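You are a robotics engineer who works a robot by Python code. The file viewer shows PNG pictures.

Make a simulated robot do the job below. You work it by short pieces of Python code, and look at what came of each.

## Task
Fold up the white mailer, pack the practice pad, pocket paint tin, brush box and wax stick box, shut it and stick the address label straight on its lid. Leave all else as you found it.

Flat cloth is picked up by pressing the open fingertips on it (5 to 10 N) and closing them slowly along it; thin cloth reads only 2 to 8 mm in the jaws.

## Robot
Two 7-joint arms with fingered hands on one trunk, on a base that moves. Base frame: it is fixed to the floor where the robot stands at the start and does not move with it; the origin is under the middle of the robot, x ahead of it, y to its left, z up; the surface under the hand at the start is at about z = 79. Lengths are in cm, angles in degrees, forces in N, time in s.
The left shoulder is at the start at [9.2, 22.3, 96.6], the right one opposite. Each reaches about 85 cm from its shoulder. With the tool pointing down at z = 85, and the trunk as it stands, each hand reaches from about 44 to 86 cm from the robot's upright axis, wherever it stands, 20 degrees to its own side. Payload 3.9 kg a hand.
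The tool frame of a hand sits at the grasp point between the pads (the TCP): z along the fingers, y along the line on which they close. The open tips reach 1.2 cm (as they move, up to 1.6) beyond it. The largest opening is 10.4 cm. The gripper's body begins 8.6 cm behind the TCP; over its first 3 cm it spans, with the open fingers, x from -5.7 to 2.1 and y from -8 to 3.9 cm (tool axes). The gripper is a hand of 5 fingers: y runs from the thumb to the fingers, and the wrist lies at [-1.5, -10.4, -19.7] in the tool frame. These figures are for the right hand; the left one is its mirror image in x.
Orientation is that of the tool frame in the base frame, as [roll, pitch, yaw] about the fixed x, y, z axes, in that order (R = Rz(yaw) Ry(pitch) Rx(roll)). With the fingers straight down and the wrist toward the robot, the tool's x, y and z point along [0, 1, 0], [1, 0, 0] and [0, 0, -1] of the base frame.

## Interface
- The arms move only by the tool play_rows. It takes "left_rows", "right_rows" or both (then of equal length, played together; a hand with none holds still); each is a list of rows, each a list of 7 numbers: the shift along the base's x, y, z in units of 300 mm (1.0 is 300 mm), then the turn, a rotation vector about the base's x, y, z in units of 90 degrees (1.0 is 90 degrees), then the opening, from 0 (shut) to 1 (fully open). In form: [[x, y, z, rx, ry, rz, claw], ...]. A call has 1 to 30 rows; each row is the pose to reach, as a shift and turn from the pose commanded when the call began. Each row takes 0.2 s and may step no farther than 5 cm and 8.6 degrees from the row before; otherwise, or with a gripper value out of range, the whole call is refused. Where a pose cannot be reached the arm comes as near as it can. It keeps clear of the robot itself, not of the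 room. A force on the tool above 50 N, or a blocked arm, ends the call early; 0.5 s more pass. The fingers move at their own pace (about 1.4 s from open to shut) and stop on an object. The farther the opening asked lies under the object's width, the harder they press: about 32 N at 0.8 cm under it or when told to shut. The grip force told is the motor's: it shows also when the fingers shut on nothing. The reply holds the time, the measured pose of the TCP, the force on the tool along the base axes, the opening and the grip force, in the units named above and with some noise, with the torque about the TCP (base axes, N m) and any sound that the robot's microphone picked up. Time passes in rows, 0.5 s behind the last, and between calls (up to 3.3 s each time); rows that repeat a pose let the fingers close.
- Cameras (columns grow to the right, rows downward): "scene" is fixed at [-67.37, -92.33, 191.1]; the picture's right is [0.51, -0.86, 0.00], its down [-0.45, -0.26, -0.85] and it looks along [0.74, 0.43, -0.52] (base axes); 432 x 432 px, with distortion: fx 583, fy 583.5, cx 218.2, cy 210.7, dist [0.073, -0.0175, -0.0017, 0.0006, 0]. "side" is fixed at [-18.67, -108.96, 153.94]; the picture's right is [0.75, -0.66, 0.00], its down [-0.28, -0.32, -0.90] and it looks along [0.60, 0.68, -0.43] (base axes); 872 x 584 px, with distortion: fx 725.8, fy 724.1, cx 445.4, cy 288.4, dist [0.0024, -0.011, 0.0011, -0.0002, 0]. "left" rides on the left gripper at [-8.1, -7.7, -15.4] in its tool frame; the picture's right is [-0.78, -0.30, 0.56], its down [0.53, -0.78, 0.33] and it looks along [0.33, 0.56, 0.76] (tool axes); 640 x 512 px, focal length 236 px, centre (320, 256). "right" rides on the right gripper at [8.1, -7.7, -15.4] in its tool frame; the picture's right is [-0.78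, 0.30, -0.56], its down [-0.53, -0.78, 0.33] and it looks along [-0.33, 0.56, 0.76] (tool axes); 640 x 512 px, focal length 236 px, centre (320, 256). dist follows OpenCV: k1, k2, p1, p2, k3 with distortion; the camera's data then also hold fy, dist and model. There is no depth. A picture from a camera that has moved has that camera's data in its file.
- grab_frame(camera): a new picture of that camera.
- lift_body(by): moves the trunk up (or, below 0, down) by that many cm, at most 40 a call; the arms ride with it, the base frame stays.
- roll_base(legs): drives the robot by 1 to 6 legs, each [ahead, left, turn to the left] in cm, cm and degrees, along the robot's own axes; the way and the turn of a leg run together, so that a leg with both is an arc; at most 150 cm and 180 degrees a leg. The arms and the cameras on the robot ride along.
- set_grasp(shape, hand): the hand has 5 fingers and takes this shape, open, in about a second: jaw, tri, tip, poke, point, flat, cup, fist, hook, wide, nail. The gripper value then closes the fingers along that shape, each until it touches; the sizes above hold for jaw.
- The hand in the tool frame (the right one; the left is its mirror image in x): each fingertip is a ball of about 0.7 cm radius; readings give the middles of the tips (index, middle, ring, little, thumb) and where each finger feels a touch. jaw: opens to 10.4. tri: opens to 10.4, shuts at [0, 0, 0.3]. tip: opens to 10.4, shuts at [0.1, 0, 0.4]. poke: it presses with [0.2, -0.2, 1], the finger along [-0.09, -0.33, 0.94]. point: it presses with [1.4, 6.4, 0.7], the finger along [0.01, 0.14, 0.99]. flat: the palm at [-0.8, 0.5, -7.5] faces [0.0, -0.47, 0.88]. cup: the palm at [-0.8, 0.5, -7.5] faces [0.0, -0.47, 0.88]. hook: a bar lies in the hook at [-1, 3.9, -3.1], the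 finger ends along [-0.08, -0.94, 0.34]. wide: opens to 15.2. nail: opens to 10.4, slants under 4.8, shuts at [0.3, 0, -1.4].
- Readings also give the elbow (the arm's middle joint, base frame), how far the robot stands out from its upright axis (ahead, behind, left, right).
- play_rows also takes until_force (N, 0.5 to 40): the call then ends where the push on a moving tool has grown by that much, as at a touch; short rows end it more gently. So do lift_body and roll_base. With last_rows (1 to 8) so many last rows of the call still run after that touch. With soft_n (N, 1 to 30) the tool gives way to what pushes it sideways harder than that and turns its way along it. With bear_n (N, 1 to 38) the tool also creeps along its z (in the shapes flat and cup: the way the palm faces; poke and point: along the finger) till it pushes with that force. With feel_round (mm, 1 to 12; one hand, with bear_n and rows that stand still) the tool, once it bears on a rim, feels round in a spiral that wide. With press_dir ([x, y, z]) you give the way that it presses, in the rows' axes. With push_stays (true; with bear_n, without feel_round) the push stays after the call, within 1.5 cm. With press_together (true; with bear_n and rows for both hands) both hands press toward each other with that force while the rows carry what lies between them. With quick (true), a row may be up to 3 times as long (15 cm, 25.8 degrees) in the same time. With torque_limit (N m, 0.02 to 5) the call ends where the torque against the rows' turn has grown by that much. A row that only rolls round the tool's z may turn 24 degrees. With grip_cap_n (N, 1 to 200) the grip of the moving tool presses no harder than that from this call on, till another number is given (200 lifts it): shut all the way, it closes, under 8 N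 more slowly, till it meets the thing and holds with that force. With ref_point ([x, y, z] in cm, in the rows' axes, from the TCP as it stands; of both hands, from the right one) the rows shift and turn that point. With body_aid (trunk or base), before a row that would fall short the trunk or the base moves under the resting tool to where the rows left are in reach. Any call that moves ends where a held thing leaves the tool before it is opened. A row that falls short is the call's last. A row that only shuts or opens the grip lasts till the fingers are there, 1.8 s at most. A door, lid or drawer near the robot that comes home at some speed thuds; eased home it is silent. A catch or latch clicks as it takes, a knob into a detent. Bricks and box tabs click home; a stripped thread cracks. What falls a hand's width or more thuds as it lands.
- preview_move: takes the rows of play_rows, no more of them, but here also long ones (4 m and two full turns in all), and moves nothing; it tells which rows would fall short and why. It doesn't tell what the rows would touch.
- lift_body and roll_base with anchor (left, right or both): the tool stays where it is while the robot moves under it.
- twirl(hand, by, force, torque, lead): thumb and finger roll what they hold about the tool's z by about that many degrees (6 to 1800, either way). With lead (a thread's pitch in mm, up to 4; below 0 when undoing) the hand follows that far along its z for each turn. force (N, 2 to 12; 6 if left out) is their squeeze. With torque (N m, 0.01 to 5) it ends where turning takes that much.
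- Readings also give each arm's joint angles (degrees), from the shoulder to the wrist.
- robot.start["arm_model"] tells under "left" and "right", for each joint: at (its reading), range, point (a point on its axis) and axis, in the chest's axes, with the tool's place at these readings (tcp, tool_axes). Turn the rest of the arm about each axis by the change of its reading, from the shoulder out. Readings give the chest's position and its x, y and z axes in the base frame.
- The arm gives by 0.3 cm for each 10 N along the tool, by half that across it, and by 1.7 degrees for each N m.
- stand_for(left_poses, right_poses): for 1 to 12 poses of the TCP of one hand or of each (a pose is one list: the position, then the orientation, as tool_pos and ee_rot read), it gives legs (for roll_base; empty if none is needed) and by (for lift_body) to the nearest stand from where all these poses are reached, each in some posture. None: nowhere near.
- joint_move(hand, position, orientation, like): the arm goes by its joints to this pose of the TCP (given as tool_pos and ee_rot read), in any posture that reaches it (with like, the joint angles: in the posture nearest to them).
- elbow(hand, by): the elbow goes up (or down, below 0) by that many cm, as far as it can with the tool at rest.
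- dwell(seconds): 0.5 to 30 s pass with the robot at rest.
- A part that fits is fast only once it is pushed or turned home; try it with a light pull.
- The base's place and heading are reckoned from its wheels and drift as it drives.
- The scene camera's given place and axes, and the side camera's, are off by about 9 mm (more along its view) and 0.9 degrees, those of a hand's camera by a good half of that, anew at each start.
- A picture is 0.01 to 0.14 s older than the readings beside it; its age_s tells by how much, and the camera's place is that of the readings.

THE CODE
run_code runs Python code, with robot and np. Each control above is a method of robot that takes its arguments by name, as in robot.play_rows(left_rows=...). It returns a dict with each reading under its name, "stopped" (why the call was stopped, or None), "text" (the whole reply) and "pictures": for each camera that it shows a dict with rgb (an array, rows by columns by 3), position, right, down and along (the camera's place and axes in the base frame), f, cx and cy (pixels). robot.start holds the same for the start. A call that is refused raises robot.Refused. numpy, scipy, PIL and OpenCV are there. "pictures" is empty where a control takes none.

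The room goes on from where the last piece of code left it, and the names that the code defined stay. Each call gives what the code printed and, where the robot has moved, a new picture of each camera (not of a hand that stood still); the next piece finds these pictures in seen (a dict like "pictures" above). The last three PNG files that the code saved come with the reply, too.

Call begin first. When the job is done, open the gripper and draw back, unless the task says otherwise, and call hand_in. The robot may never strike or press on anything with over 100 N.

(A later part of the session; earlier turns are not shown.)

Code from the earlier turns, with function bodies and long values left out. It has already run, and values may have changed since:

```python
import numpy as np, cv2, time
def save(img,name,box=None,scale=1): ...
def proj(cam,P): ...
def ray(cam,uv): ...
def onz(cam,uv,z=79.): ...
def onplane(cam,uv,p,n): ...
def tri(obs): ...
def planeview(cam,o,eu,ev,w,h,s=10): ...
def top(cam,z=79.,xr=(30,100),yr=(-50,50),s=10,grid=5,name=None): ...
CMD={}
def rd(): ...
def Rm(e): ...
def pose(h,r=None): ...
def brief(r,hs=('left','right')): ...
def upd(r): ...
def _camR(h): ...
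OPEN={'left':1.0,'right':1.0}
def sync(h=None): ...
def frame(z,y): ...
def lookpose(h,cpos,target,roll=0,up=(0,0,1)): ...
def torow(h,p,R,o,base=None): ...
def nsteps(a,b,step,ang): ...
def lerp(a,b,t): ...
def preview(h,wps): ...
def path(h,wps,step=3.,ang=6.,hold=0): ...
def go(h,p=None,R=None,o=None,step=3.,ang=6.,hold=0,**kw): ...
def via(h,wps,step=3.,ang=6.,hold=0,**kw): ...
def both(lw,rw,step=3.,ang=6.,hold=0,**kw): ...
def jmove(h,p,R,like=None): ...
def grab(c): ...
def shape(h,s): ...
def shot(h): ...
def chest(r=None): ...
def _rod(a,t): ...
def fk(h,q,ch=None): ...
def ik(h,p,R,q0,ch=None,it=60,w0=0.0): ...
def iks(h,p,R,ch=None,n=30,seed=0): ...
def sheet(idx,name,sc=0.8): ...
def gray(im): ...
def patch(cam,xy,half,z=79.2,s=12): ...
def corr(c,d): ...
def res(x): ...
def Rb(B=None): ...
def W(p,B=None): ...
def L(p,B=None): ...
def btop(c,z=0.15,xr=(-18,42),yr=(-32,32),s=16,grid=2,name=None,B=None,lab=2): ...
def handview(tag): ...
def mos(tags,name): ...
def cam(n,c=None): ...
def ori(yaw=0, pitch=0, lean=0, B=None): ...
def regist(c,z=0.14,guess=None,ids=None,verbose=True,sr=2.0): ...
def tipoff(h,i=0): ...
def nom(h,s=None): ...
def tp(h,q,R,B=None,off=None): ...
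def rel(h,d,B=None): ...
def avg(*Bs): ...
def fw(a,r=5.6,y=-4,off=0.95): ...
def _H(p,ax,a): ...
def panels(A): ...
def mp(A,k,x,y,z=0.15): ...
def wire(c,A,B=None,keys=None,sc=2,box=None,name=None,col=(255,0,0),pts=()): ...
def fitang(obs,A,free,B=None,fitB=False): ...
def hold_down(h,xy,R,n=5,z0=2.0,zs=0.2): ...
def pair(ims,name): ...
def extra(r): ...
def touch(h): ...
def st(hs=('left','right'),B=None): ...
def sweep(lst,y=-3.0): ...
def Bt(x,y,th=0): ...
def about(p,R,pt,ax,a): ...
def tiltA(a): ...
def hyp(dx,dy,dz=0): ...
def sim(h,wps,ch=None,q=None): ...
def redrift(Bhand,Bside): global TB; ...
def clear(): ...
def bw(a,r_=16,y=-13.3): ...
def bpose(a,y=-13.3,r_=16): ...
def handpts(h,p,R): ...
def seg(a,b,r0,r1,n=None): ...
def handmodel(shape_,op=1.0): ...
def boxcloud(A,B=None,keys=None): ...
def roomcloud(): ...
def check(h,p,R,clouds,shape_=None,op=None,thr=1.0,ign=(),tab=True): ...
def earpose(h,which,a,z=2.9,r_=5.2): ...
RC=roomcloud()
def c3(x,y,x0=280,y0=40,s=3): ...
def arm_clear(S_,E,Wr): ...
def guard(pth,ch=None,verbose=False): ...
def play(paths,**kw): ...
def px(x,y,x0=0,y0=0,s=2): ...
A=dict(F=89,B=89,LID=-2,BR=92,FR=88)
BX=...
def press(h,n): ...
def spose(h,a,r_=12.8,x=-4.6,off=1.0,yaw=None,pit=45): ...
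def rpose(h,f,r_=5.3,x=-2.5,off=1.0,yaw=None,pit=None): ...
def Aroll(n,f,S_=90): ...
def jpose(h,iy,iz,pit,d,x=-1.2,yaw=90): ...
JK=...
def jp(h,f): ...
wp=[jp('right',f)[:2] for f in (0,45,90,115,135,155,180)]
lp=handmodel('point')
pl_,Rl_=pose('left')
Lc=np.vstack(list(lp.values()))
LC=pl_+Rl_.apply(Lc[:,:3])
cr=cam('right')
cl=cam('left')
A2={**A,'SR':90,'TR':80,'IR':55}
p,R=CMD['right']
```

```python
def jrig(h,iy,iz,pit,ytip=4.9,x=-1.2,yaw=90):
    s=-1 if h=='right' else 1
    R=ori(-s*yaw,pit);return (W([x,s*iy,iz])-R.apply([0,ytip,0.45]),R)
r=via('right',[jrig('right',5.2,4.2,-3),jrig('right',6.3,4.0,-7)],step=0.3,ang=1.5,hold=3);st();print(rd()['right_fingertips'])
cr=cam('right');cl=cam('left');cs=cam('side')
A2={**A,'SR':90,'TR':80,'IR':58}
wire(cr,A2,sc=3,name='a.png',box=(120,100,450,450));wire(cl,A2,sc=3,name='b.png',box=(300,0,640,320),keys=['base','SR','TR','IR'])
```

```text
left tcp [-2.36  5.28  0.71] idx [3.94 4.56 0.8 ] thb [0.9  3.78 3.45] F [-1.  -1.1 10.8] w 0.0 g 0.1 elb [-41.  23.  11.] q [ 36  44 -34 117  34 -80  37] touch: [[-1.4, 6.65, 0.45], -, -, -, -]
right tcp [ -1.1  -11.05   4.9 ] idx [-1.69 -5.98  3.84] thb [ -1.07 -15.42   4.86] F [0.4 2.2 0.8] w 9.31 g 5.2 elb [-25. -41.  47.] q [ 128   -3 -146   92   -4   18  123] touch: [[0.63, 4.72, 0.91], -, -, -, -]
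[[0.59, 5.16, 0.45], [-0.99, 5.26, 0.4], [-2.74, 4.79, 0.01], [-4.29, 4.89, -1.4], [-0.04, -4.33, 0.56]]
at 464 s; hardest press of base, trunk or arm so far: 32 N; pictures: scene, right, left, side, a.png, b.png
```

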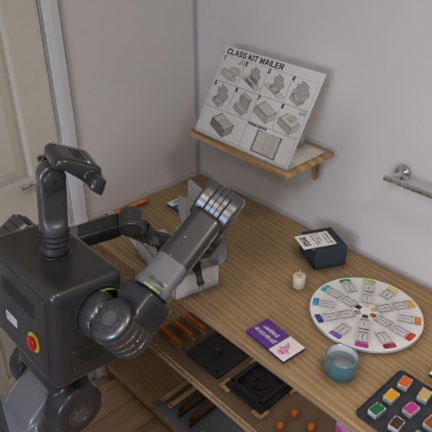

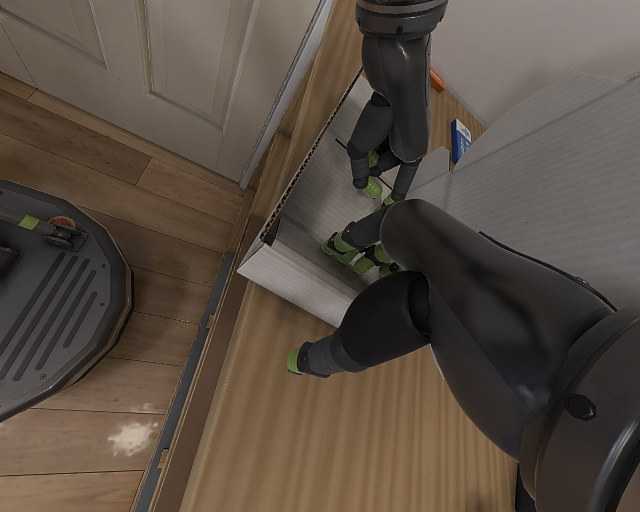

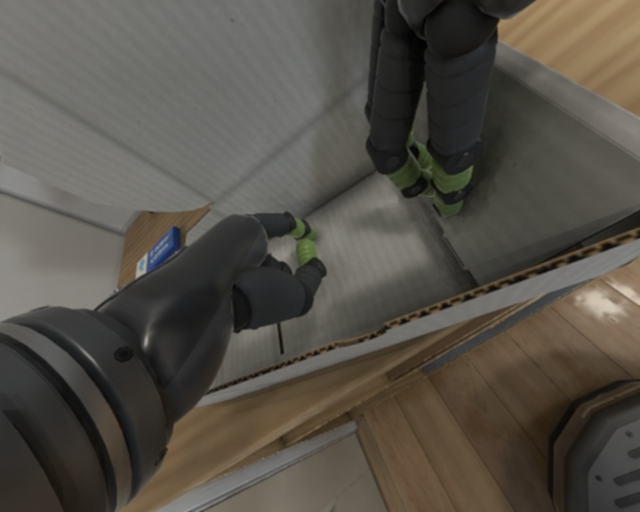

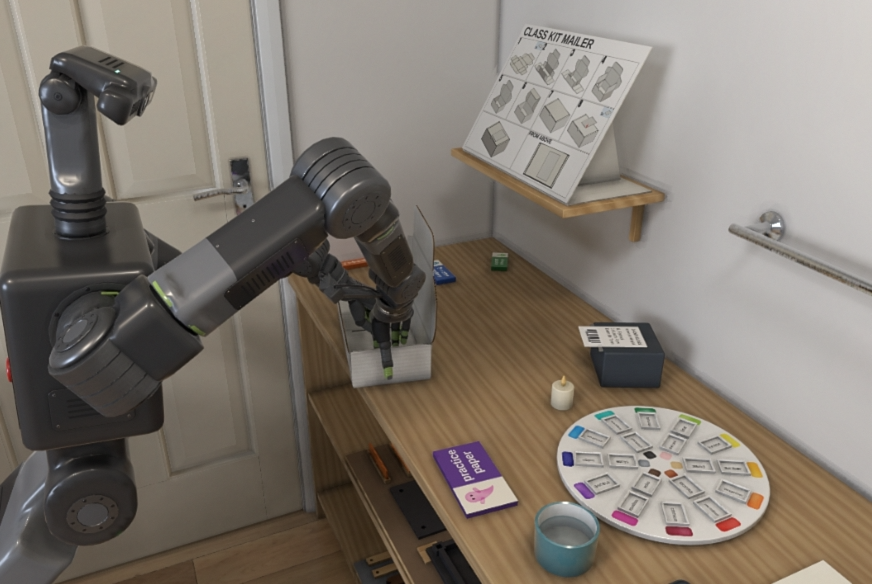

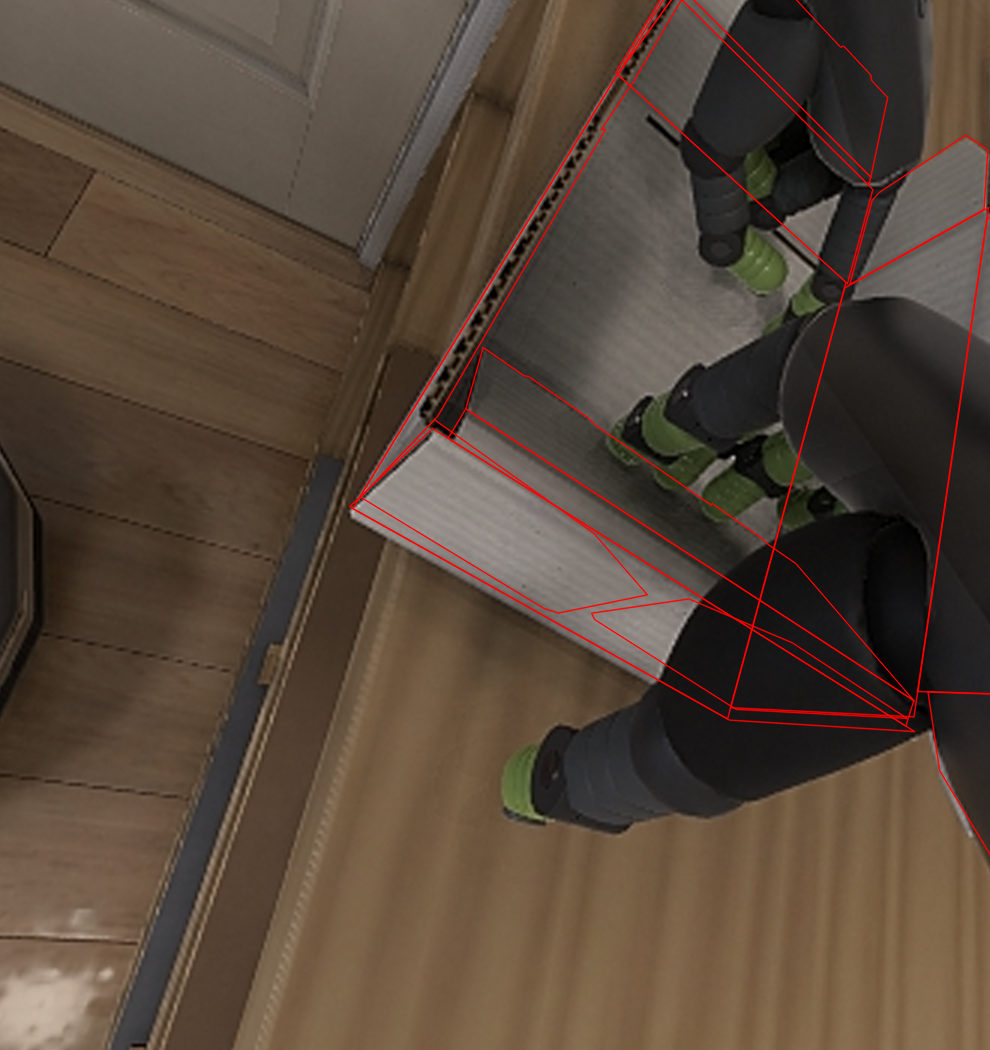

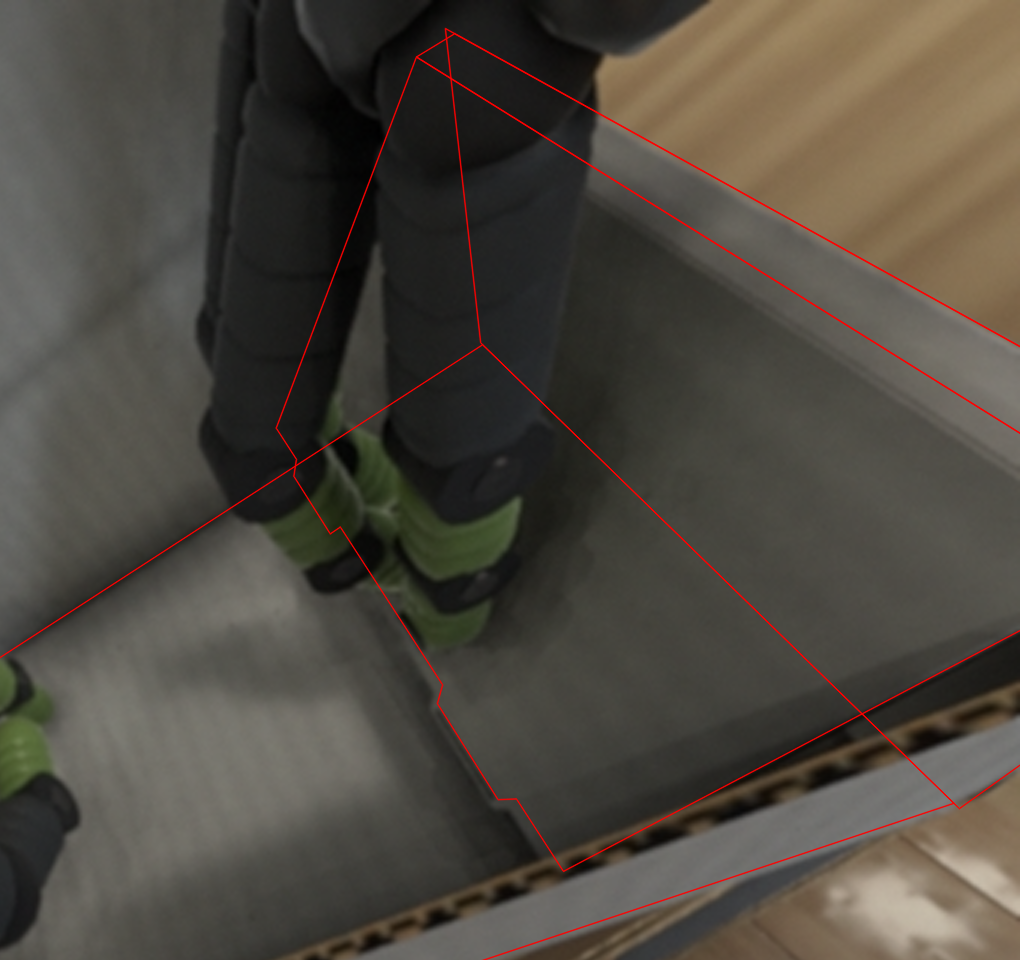

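```python
import inspect
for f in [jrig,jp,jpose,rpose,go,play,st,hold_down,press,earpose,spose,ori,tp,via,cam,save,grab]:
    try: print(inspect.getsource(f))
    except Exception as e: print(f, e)
st(['left','right'],BX)
for n in ['scene','side','left','right']:
    try:
        c=grab(n)
    except Exception as e: print(e)
```

```text
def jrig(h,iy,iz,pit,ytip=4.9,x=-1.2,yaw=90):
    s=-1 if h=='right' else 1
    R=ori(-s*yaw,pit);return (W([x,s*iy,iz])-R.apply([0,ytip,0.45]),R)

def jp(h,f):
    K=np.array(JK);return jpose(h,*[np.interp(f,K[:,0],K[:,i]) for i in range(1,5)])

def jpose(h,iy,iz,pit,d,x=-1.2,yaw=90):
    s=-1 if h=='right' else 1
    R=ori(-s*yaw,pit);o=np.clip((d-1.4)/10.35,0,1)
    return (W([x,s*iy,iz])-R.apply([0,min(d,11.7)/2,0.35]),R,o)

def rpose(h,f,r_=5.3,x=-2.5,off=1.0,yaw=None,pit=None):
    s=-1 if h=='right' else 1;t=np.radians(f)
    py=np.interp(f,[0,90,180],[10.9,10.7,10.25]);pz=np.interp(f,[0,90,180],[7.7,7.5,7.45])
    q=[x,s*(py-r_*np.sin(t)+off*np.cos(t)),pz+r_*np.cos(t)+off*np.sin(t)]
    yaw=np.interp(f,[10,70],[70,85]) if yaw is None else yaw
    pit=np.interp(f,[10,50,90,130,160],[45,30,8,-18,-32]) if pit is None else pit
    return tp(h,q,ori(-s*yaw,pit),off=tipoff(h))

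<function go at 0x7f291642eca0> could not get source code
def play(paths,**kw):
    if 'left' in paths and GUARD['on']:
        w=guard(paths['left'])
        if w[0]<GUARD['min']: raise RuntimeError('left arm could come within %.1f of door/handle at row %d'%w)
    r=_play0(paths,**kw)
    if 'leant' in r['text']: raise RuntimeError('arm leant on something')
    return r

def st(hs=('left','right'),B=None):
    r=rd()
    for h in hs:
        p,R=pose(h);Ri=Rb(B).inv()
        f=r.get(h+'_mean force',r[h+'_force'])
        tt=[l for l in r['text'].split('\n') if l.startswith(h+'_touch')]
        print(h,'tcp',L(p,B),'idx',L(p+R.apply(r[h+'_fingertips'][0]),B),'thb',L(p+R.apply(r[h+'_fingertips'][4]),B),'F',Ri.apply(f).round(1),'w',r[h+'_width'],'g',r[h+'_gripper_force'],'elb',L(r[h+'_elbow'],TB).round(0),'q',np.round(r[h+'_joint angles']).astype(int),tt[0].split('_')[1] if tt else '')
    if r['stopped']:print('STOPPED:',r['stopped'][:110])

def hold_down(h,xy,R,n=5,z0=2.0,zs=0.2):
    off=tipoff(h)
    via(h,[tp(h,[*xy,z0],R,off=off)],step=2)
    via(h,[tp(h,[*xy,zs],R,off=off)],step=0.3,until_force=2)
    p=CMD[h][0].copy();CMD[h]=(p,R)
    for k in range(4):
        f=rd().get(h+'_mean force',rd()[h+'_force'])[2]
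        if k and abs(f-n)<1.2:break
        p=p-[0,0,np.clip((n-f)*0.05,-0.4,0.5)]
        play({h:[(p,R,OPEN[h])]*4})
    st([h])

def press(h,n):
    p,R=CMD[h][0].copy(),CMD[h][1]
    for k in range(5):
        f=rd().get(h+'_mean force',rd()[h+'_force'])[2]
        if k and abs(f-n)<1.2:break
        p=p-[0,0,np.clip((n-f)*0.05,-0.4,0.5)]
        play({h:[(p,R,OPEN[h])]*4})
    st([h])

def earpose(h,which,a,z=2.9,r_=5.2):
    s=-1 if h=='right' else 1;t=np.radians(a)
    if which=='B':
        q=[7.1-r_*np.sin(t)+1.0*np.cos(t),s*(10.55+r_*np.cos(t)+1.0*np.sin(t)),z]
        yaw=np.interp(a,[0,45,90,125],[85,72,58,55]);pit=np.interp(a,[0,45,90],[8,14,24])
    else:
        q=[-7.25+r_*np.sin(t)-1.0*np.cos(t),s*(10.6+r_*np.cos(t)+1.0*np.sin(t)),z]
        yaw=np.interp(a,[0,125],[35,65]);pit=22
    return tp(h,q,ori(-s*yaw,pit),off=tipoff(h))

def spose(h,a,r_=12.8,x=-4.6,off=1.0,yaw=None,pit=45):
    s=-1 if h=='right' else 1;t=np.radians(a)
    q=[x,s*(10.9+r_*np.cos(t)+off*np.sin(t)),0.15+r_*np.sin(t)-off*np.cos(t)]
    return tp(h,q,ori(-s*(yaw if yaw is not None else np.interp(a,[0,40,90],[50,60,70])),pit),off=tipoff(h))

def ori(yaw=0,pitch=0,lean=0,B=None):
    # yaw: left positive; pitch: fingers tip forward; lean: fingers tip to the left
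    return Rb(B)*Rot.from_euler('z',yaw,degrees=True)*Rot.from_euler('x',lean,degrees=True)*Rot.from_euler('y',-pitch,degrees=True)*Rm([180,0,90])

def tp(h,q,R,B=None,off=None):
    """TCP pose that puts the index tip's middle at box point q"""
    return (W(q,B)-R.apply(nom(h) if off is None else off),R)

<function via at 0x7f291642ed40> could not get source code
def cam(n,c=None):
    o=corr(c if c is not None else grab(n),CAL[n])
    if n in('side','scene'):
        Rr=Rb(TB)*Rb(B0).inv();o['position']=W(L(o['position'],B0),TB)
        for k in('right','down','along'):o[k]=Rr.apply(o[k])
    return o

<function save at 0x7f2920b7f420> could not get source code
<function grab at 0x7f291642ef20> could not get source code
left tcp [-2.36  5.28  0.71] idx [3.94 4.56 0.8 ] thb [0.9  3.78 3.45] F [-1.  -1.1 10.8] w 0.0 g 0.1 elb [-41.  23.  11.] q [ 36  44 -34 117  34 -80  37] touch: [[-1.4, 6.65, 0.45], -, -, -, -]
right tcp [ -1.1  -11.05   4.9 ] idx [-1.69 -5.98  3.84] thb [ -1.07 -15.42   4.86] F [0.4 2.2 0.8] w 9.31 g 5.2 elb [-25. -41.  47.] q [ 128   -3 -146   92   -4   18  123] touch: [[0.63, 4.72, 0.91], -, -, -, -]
at 467 s; hardest press of base, trunk or arm so far: 32 N; pictures: none, as the robot has not moved
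```

```python
cs={n:cam(n) for n in ['scene','side','left','right']}
from PIL import Image
for n in ['side','right','left']:
    Image.fromarray(cs[n]['rgb']).save(n+'.png')
print(A,BX)
```

```text
{'F': 89, 'B': 89, 'LID': -2, 'BR': 92, 'FR': 88} {'o': array([55.12, -8.29, 79.  ]), 'th': np.float64(-29.42938367500403)}
at 470 s; hardest press of base, trunk or arm so far: 32 N; pictures: side.png, right.png, left.png
```

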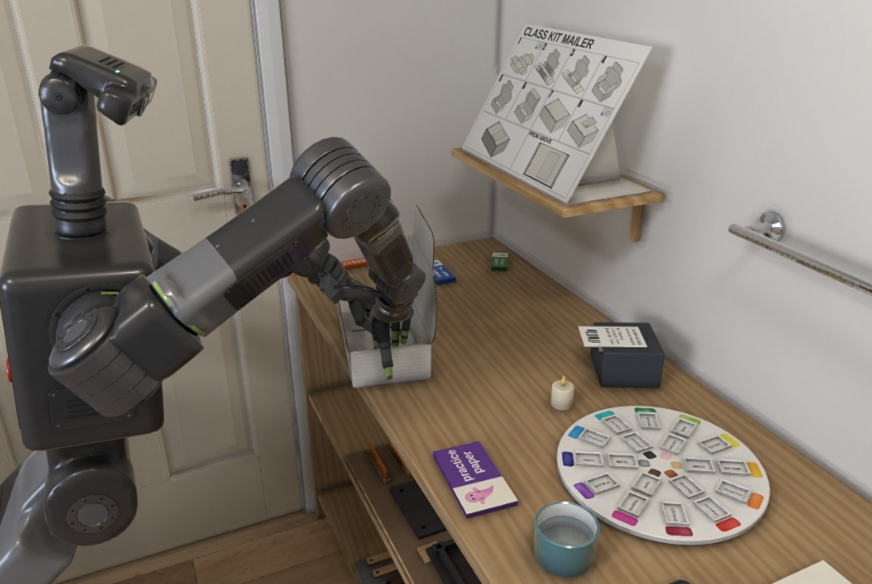

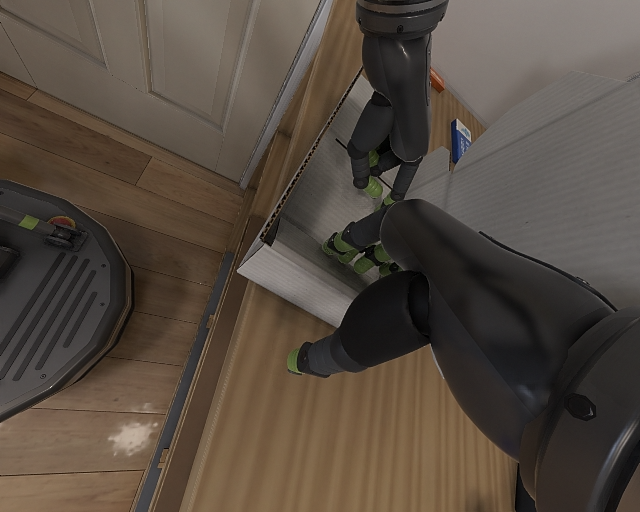

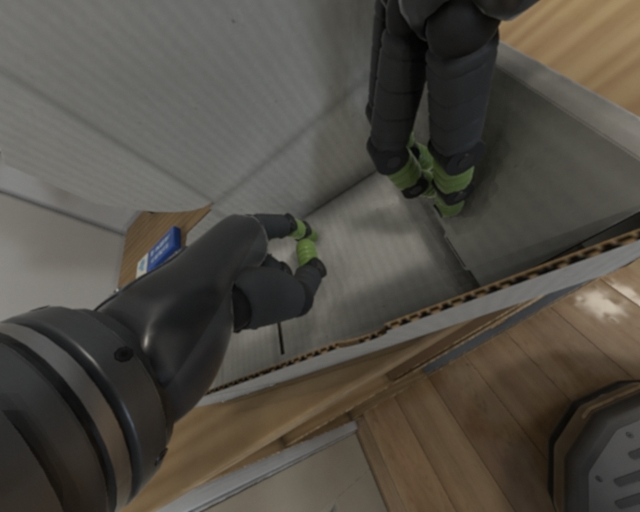

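```python
for iy,iz,pit in [(6.8,3.6,-8),(7.5,3.3,-9),(8.2,3.1,-10)]:
    p,R=jrig('right',iy,iz,pit,ytip=5.2)
    r=go('right',p,R,step=0.3,hold=2)
    st(['right'],BX)
    print([l for l in rd()['text'].split('\n') if 'sound' in l.lower() or 'click' in l.lower()])
st(['left'],BX)
```

```text
right tcp [ -1.08 -11.96   4.66] idx [-1.66 -6.91  3.5 ] thb [ -1.04 -16.32   4.7 ] F [0.3 2.1 0.6] w 9.3 g 5.3 elb [-25. -41.  47.] q [ 126   -2 -146   92   -9   18  127] touch: [[0.7, 4.7, 0.96], -, -, -, -]
[]
right tcp [ -1.17 -12.49   4.49] idx [-1.76 -7.47  3.23] thb [ -1.12 -16.85   4.62] F [ 0.   2.4 -0.1] w 9.3 g 4.8 elb [-25. -42.  47.] q [ 127    0 -145   92  -15   19  133] touch: [[0.59, 4.6, 0.75], -, [-2.71, 4.28, 0.44], -, -]
[]
right tcp [ -1.13 -13.11   4.35] idx [-1.8  -8.06  2.97] thb [ -1.08 -17.47   4.54] F [0.3 4.9 0.8] w 9.35 g 4.5 elb [-25. -43.  46.] q [ 126    1 -144   93  -22   20  138] touch: [[0.56, 4.87, 0.72], [-1.09, 4.64, 0.72], [-2.63, 4.46, 0.28], -, -]
[]
left tcp [-2.31  5.29  0.67] idx [4.04 4.58 0.7 ] thb [0.94 3.79 3.41] F [-0.2 -1.5 10.5] w 9.59 g 0.1 elb [-41.  23.  11.] q [ 36  44 -34 117  33 -80  37] touch: [[-1.42, 6.69, 0.52], -, -, -, -]
at 477 s; hardest press of base, trunk or arm so far: 32 N; pictures: scene, right, side
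```

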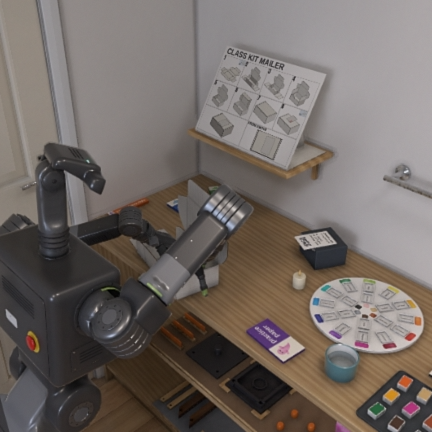

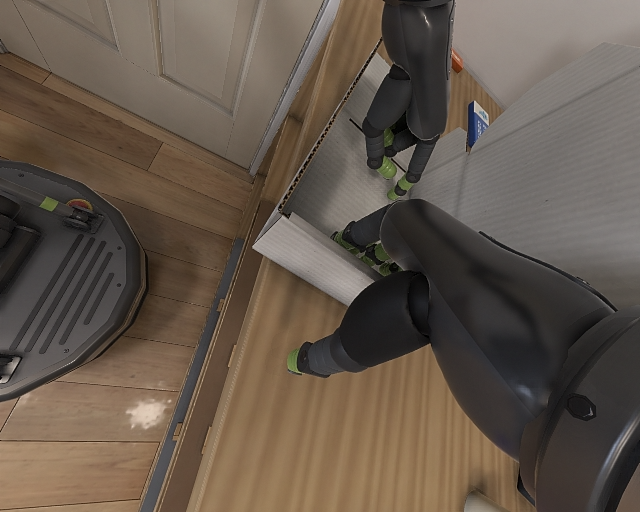

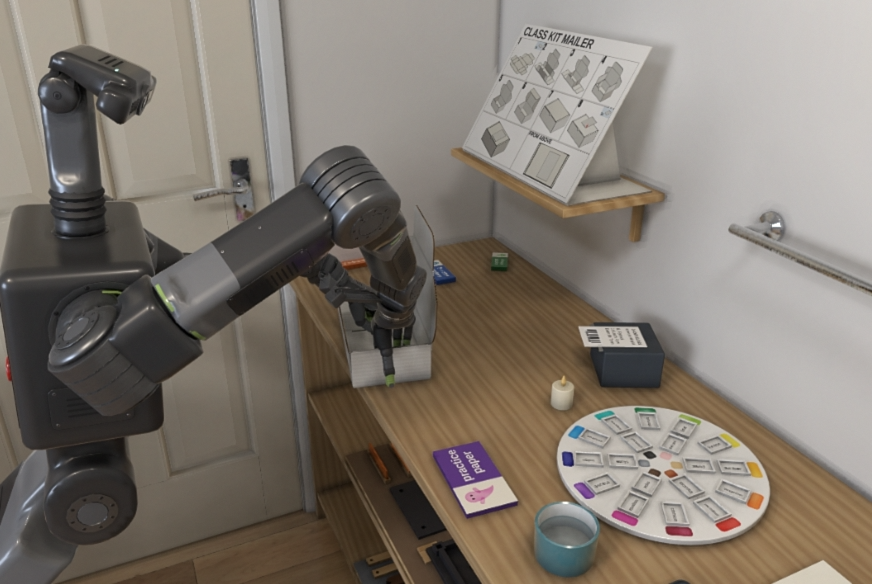

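```python
c=cam('left');save(c['rgb'],'l.png',(340,60,640,340),3)
print(rd()['text'])
```

```text
t: 476.8
left_tool_pos: [55.71, -2.54, 79.67]
left_ee_rot: [179.7, 0.7, 66.1]
left_force: [-0.7, -0.5, 9.2]
left_mean force: [-0.91, -1.19, 10.46]
left_torque: [-0.39, -0.53, -0.08]
left_width: 9.59
left_gripper_force: 0.1
left_shape: point
left_fingertips: [[-1.32, 6.25, 0.02], [1.0, -0.68, -5.75], [2.51, -0.96, -6.29], [3.64, -1.03, -6.73], [-1.84, 3.11, -2.7]]
left_touch: [[-1.42, 6.69, 0.52], -, -, -, -]
left_joint angles: [35.7, 43.6, -34.3, 116.8, 33.4, -80.3, 36.9]
left_elbow: [32.04, 28.08, 90.15]
right_tool_pos: [47.7, -19.15, 83.35]
right_ee_rot: [-170.2, 0.0, 150.6]
right_force: [2.8, 3.0, 1.3]
right_mean force: [2.64, 4.16, 0.76]
right_torque: [0.09, -0.04, 0.04]
right_width: 9.35
right_gripper_force: 4.5
right_shape: jaw
right_fingertips: [[0.67, 5.21, 0.5], [-1.07, 5.3, 0.46], [-2.67, 4.95, -0.03], [-4.29, 4.89, -1.4], [-0.04, -4.33, 0.56]]
right_touch: [[0.56, 4.87, 0.72], [-1.09, 4.64, 0.72], [-2.63, 4.46, 0.28], -, -]
right_joint angles: [125.7, 0.9, -143.8, 92.7, -22.0, 20.2, 137.8]
right_elbow: [28.14, -39.36, 125.44]
right joints allow a turn about the tool's z of: [10.0, -120.0]
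trunk travel left (down, up): [-22.3, 16.9]
robot x, y, heading: [2.71, -9.38, -16.8]
stands out: [56.0, 40.5, 52.2, 28.7]
chest position: [2.61, -8.9, 110.84]
chest axes: [[0.952, -0.2886, -0.1019], [0.29, 0.957, -0.0015], [0.098, -0.0281, 0.9948]]
hardest press of base, trunk or arm so far: 32 N
at 479 s; hardest press of base, trunk or arm so far: 32 N; pictures: l.png
```

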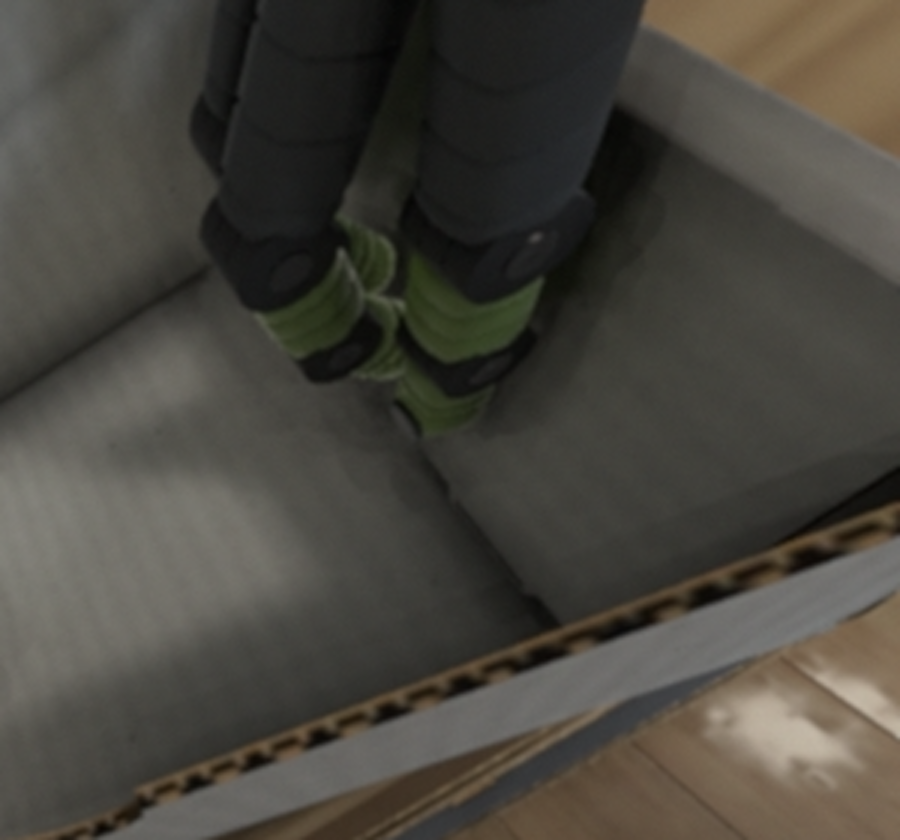

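```python
press('left',14)
def snd(r=None):
    r=r or rd()
    return [l for l in r['text'].split('\n') if any(k in l.lower() for k in('sound','click','thud','hear','crack','microph'))]
for iy,iz,pit in [(8.6,3.0,-10),(9.0,2.95,-10)]:
    p,R=jrig('right',iy,iz,pit,ytip=5.2)
    r=go('right',p,R,step=0.2,hold=2)
    st(['right','left'],BX);print(snd())
c=cam('left');save(c['rgb'],'l.png',(340,60,640,340),3)
```

```text
left tcp [-2.32  5.29  0.64] idx [3.99 4.44 0.75] thb [0.91 3.78 3.41] F [-2.6 -0.8 13.9] w 0.0 g 0.1 elb [-41.  23.  11.] q [ 35  44 -34 117  33 -80  37] touch: [[-1.49, 6.66, 0.54], -, -, -, -]
right tcp [ -1.1  -13.28   4.32] idx [-1.64 -8.19  2.98] thb [ -1.07 -17.64   4.51] F [ 1.6  7.2 -0.2] w 9.36 g 5.2 elb [-25. -43.  47.] q [ 126    1 -144   93  -22   20  138] touch: [[0.63, 4.82, 0.62], [-1.2, 4.81, 0.7], [-2.64, 4.53, 0.15], -, -]
left tcp [-2.33  5.13  0.75] idx [3.97 4.26 0.87] thb [0.89 3.62 3.52] F [-2.1 -1.4 13.7] w 9.62 g 0.0 elb [-41.  23.  11.] q [ 35  44 -34 117  33 -80  37] touch: [[-1.31, 6.68, 0.51], -, -, -, -]
[]
right tcp [ -1.03 -13.88   4.29] idx [-1.59 -8.6   3.  ] thb [ -1.   -18.24   4.47] F [1.7 8.2 1. ] w 9.37 g 5.2 elb [-25. -44.  47.] q [ 126    2 -144   94  -24   20  139] touch: [[0.65, 4.91, 0.72], [-1.08, 4.93, 0.62], [-2.75, 4.63, 0.34], -, -]
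left tcp [-2.41  5.02  0.67] idx [3.93 4.03 0.82] thb [0.81 3.5  3.44] F [-1.7 -2.5 13.8] w 0.0 g 0.0 elb [-41.  23.  11.] q [ 36  44 -34 117  33 -80  37] touch: [[-1.45, 6.59, 0.47], -, -, -, -]
[]
at 487 s; hardest press of base, trunk or arm so far: 32 N; pictures: scene, right, left, side, l.png
```

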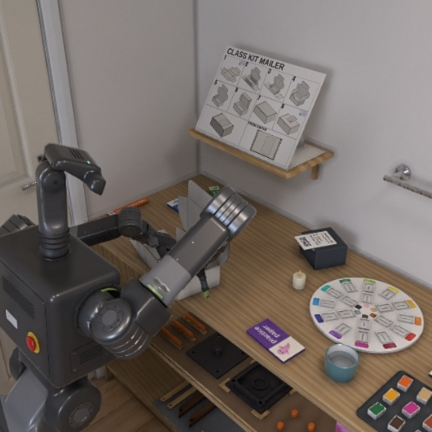

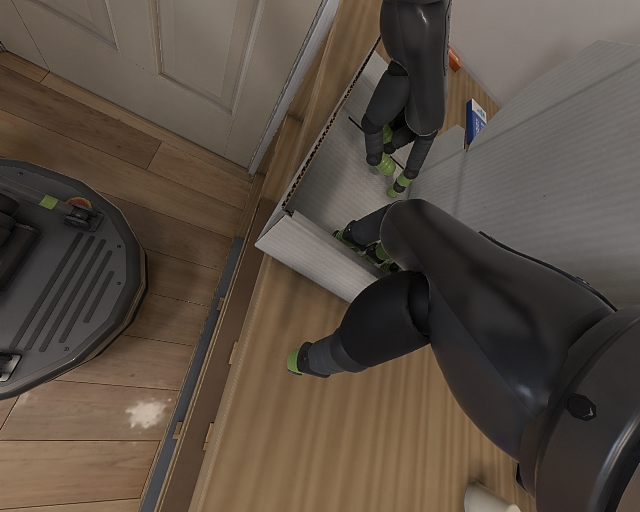

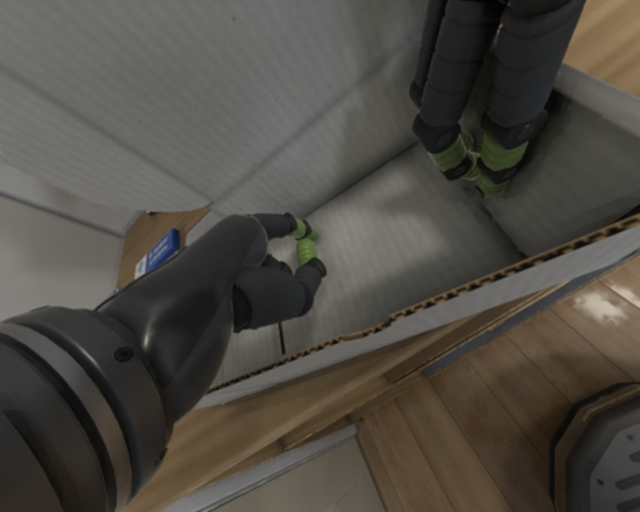

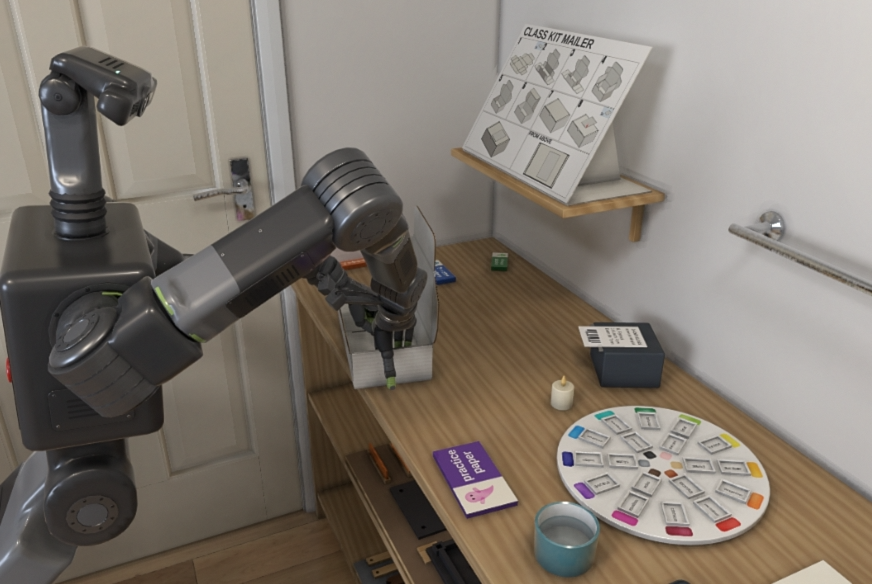

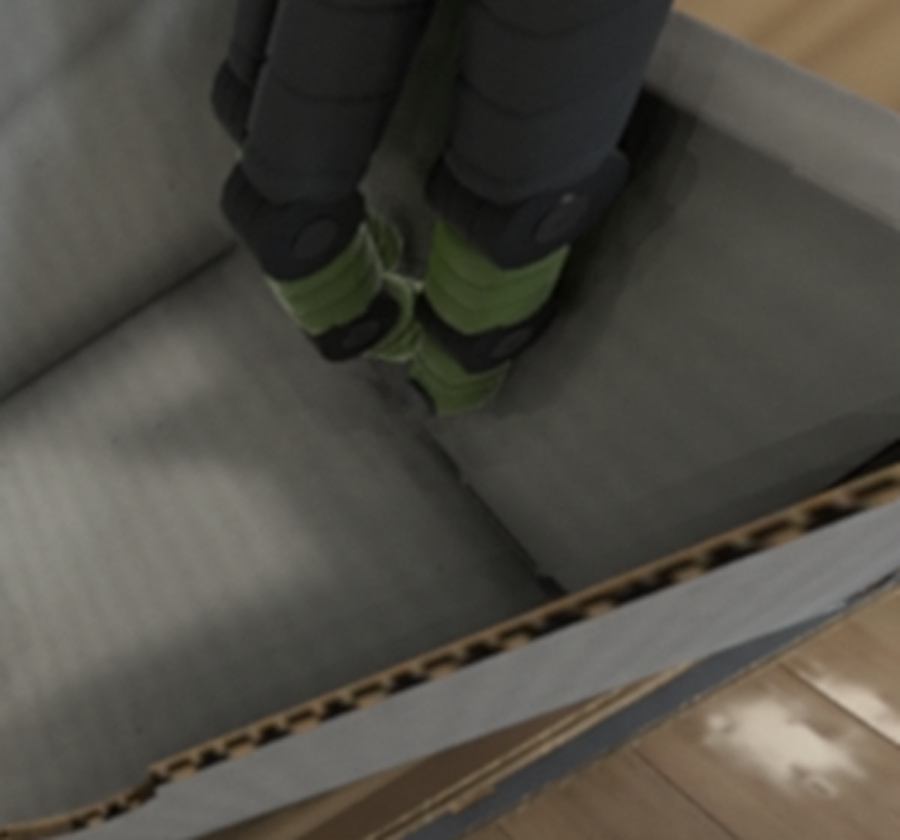

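```python
for uv in [(340+460/3,60+470/3),(340+545/3,60+575/3),(281,322),(283,353),(340+5/3,60+402/3),(340+230/3,60+250/3)]:
    print(uv,L(onz(c,uv,79.2),BX))
A2=dict(A);A2.update(Aroll('R',170));print(A2)
wire(c,A2,BX,name='w.png',sc=2)
```

```text
(493.33333333333337, 216.66666666666666) [-2.29 -8.41  0.2 ]
(521.6666666666666, 251.66666666666666) [-5.02 -8.38  0.2 ]
(281, 322) [-2.7   9.55  0.2 ]
(283, 353) [-5.34  9.76  0.2 ]
(341.6666666666667, 194.0) [6.78 0.14 0.2 ]
(416.6666666666667, 143.33333333333331) [ 6.99 -7.53  0.2 ]
{'F': 89, 'B': 89, 'LID': -2, 'BR': 92, 'FR': 88, 'SR': 90, 'TR': 85.0, 'IR': 85.0}
at 487 s; hardest press of base, trunk or arm so far: 32 N; pictures: w.png
```

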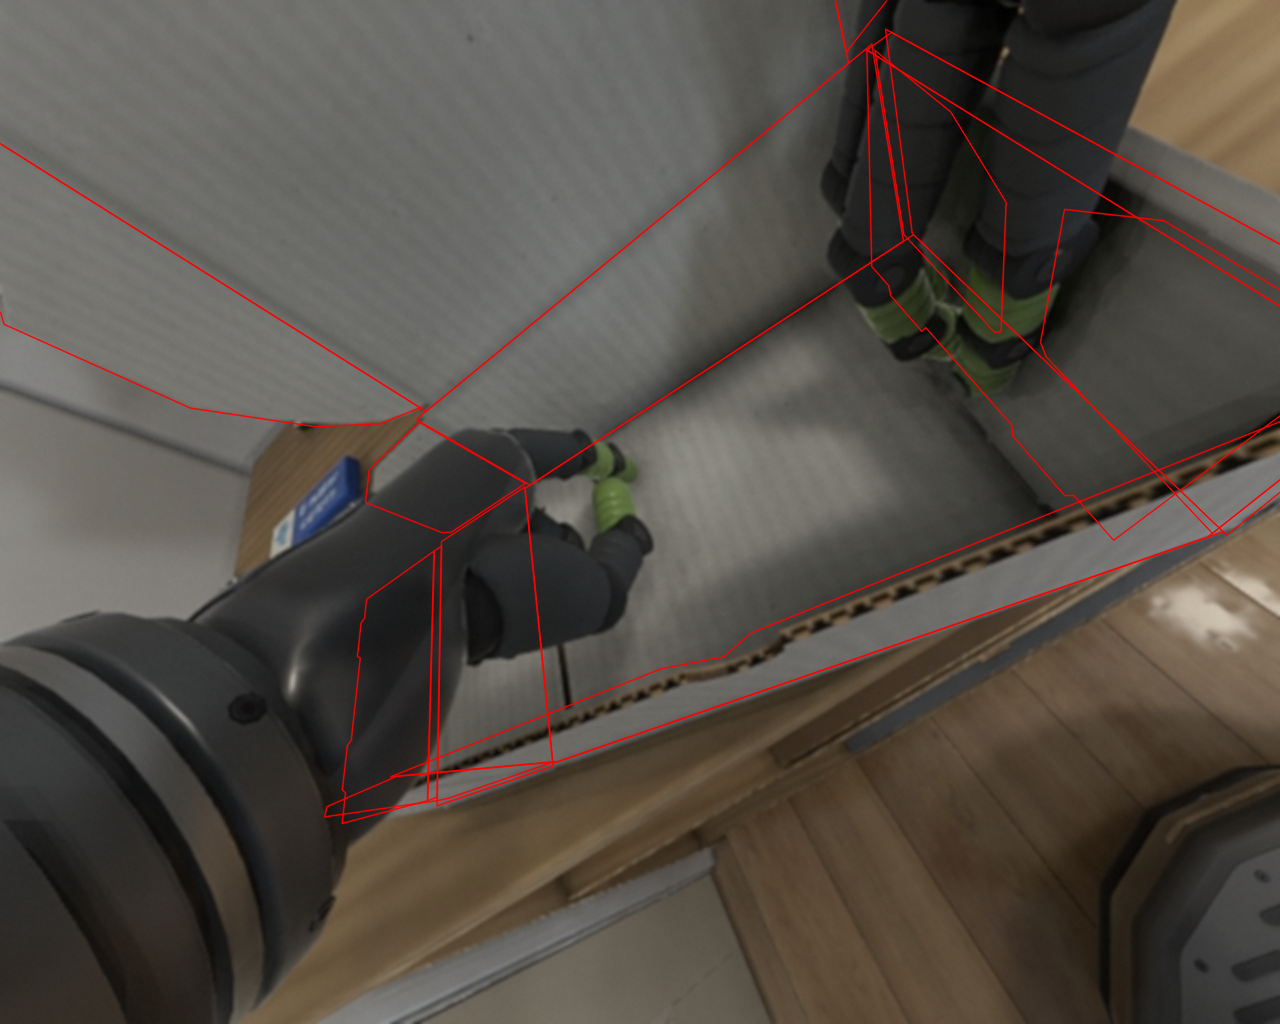

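```python
BX=dict(o=W([0,-0.55,0],BX),th=BX['th'])
st(['right'],BX)
p,R=jrig('right',8.0,3.0,-10,ytip=5.3)
go('right',p,R,o=0.92,step=0.3,hold=3,grip_cap_n=25)
st(['right'],BX)
for o in [0.8,0.7]:
    yt=0.7+5.2*o
    p,R=jrig('right',8.2,3.0,-10,ytip=yt)
    go('right',p,R,o=o,step=0.3,hold=3)
    st(['right'],BX);print(rd()['right_fingertips'],snd())
```

```text
right tcp [ -1.03 -13.33   4.29] idx [-1.59 -8.05  3.  ] thb [ -1.   -17.69   4.47] F [1.7 8.2 1. ] w 9.37 g 5.2 elb [-25. -44.  47.] q [ 126    2 -144   94  -24   20  139] touch: [[0.65, 4.91, 0.72], [-1.08, 4.93, 0.62], [-2.75, 4.63, 0.34], -, -]
right tcp [ -1.25 -13.15   4.25] idx [-1.83 -7.87  2.94] thb [ -1.26 -18.68   4.88] F [1.1 2.  0.8] w 9.61 g 0.0 elb [-25. -44.  46.] q [ 126    2 -144   94  -24   20  139] touch: [[0.66, 4.96, 0.65], -, -, -, -]
right tcp [ -1.28 -12.98   4.21] idx [-1.88 -7.9   2.79] thb [ -1.25 -17.43   4.48] F [0.3 2.3 0.6] w 9.09 g 4.4 elb [-25. -43.  46.] q [ 126    2 -143   93  -24   20  139] touch: [[0.61, 4.73, 0.79], [-1.07, 4.6, 0.74], [-2.81, 4.53, 0.29], -, -]
[[0.6, 5.25, 0.52], [-1.05, 5.18, 0.43], [-2.8, 5.04, 0.01], [-4.26, 4.84, -1.53], [-0.03, -4.43, 0.51]] []
right tcp [ -1.33 -12.53   4.1 ] idx [-1.98 -8.    2.85] thb [ -1.34 -16.4    4.47] F [-0.1  1.5 -0.2] w 7.41 g 0.0 elb [-25. -43.  46.] q [ 126    1 -143   92  -24   20  140] touch: [[0.58, 4.25, 0.63], [-1.02, 4.21, 0.68], -, -, -]
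[[0.65, 4.67, 0.44], [-1.09, 4.67, 0.41], [-2.83, 4.67, 0.02], [-4.3, 4.53, -1.3], [0.01, -3.88, 0.32]] []
at 493 s; hardest press of base, trunk or arm so far: 32 N; pictures: scene, right, left, side
```

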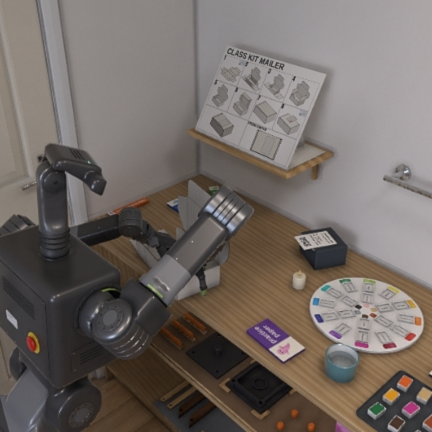

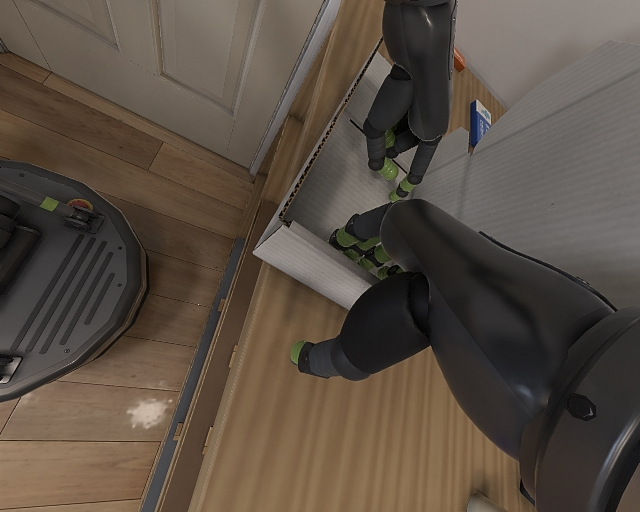

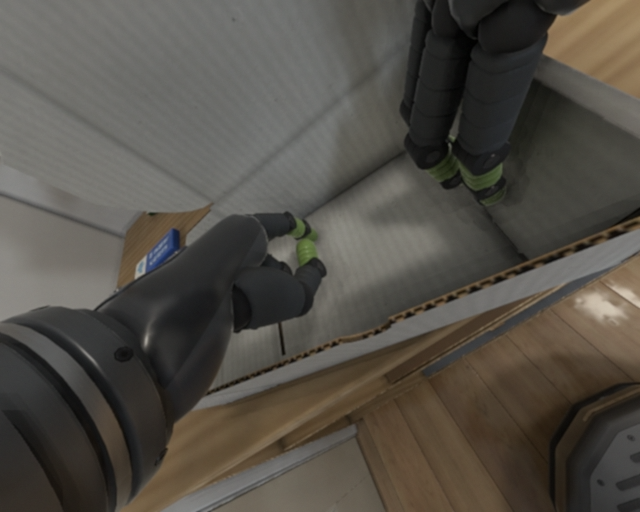

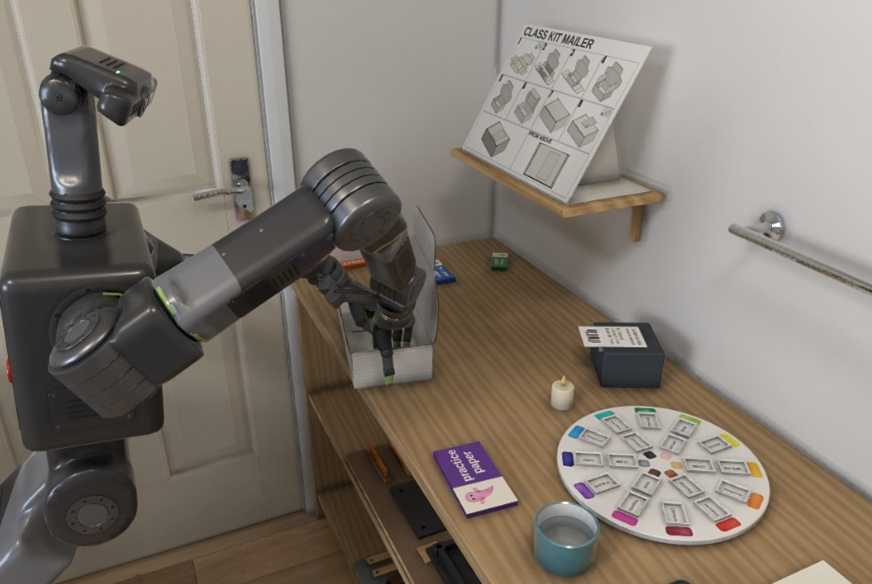

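```python
for o in [0.6,0.5,0.4,0.3,0.22]:
    yt=0.7+5.2*o
    p,R=jrig('right',8.1,2.7,np.interp(o,[0.22,0.7],[-6,-10]),ytip=yt)
    go('right',p,R,o=o,step=0.3,hold=2)
    st(['right'],BX);print(snd())
```

```text
right tcp [ -1.24 -11.64   3.74] idx [-1.79 -7.78  2.75] thb [ -1.25 -15.59   4.13] F [0.5 3.3 0.3] w 6.43 g 0.1 elb [-24. -43.  46.] q [ 125    0 -143   92  -24   20  140] touch: [[0.6, 3.33, 0.63], [-1.11, 3.47, 0.71], -, -, -]
[]
right tcp [ -1.28 -11.28   3.62] idx [-1.83 -7.84  2.74] thb [ -1.29 -14.68   3.82] F [0.4 3.2 0.9] w 5.35 g 0.1 elb [-24. -43.  45.] q [ 124    0 -143   91  -24   19  139] touch: [[0.63, 2.83, 0.71], [-1.1, 3.04, 0.67], -, -, -]
[]
right tcp [ -1.23 -10.73   3.49] idx [-1.88 -7.95  2.6 ] thb [ -1.26 -13.79   3.41] F [0.1 3.9 1.1] w 4.13 g 0.0 elb [-24. -43.  45.] q [ 123    0 -142   91  -24   18  139] touch: [[0.6, 2.34, 0.71], [-1.07, 2.43, 0.62], -, -, -]
[]
right tcp [ -1.19 -10.16   3.39] idx [-1.83 -8.01  2.7 ] thb [ -1.3  -11.74   3.43] F [-0.8  2.4  1.4] w 2.88 g 2.3 elb [-24. -43.  45.] q [ 123    0 -142   91  -23   18  139] touch: [[0.6, 1.71, 0.58], [-1.1, 1.73, 0.61], [-2.74, 1.61, 0.28], -, -]
[]
right tcp [-1.17 -9.85  3.3 ] idx [-1.82 -8.02  2.62] thb [ -1.15 -11.36   3.19] F [ 0.  -1.6  2.7] w 2.46 g 8.1 elb [-24. -42.  44.] q [ 122    0 -141   90  -24   17  138] touch: [[0.61, 1.52, 0.63], [-1.15, 1.55, 0.6], [-2.76, 1.42, 0.16], -, [0.01, -0.95, 0.14]]
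[]
at 500 s; hardest press of base, trunk or arm so far: 32 N; pictures: scene, right, side
```

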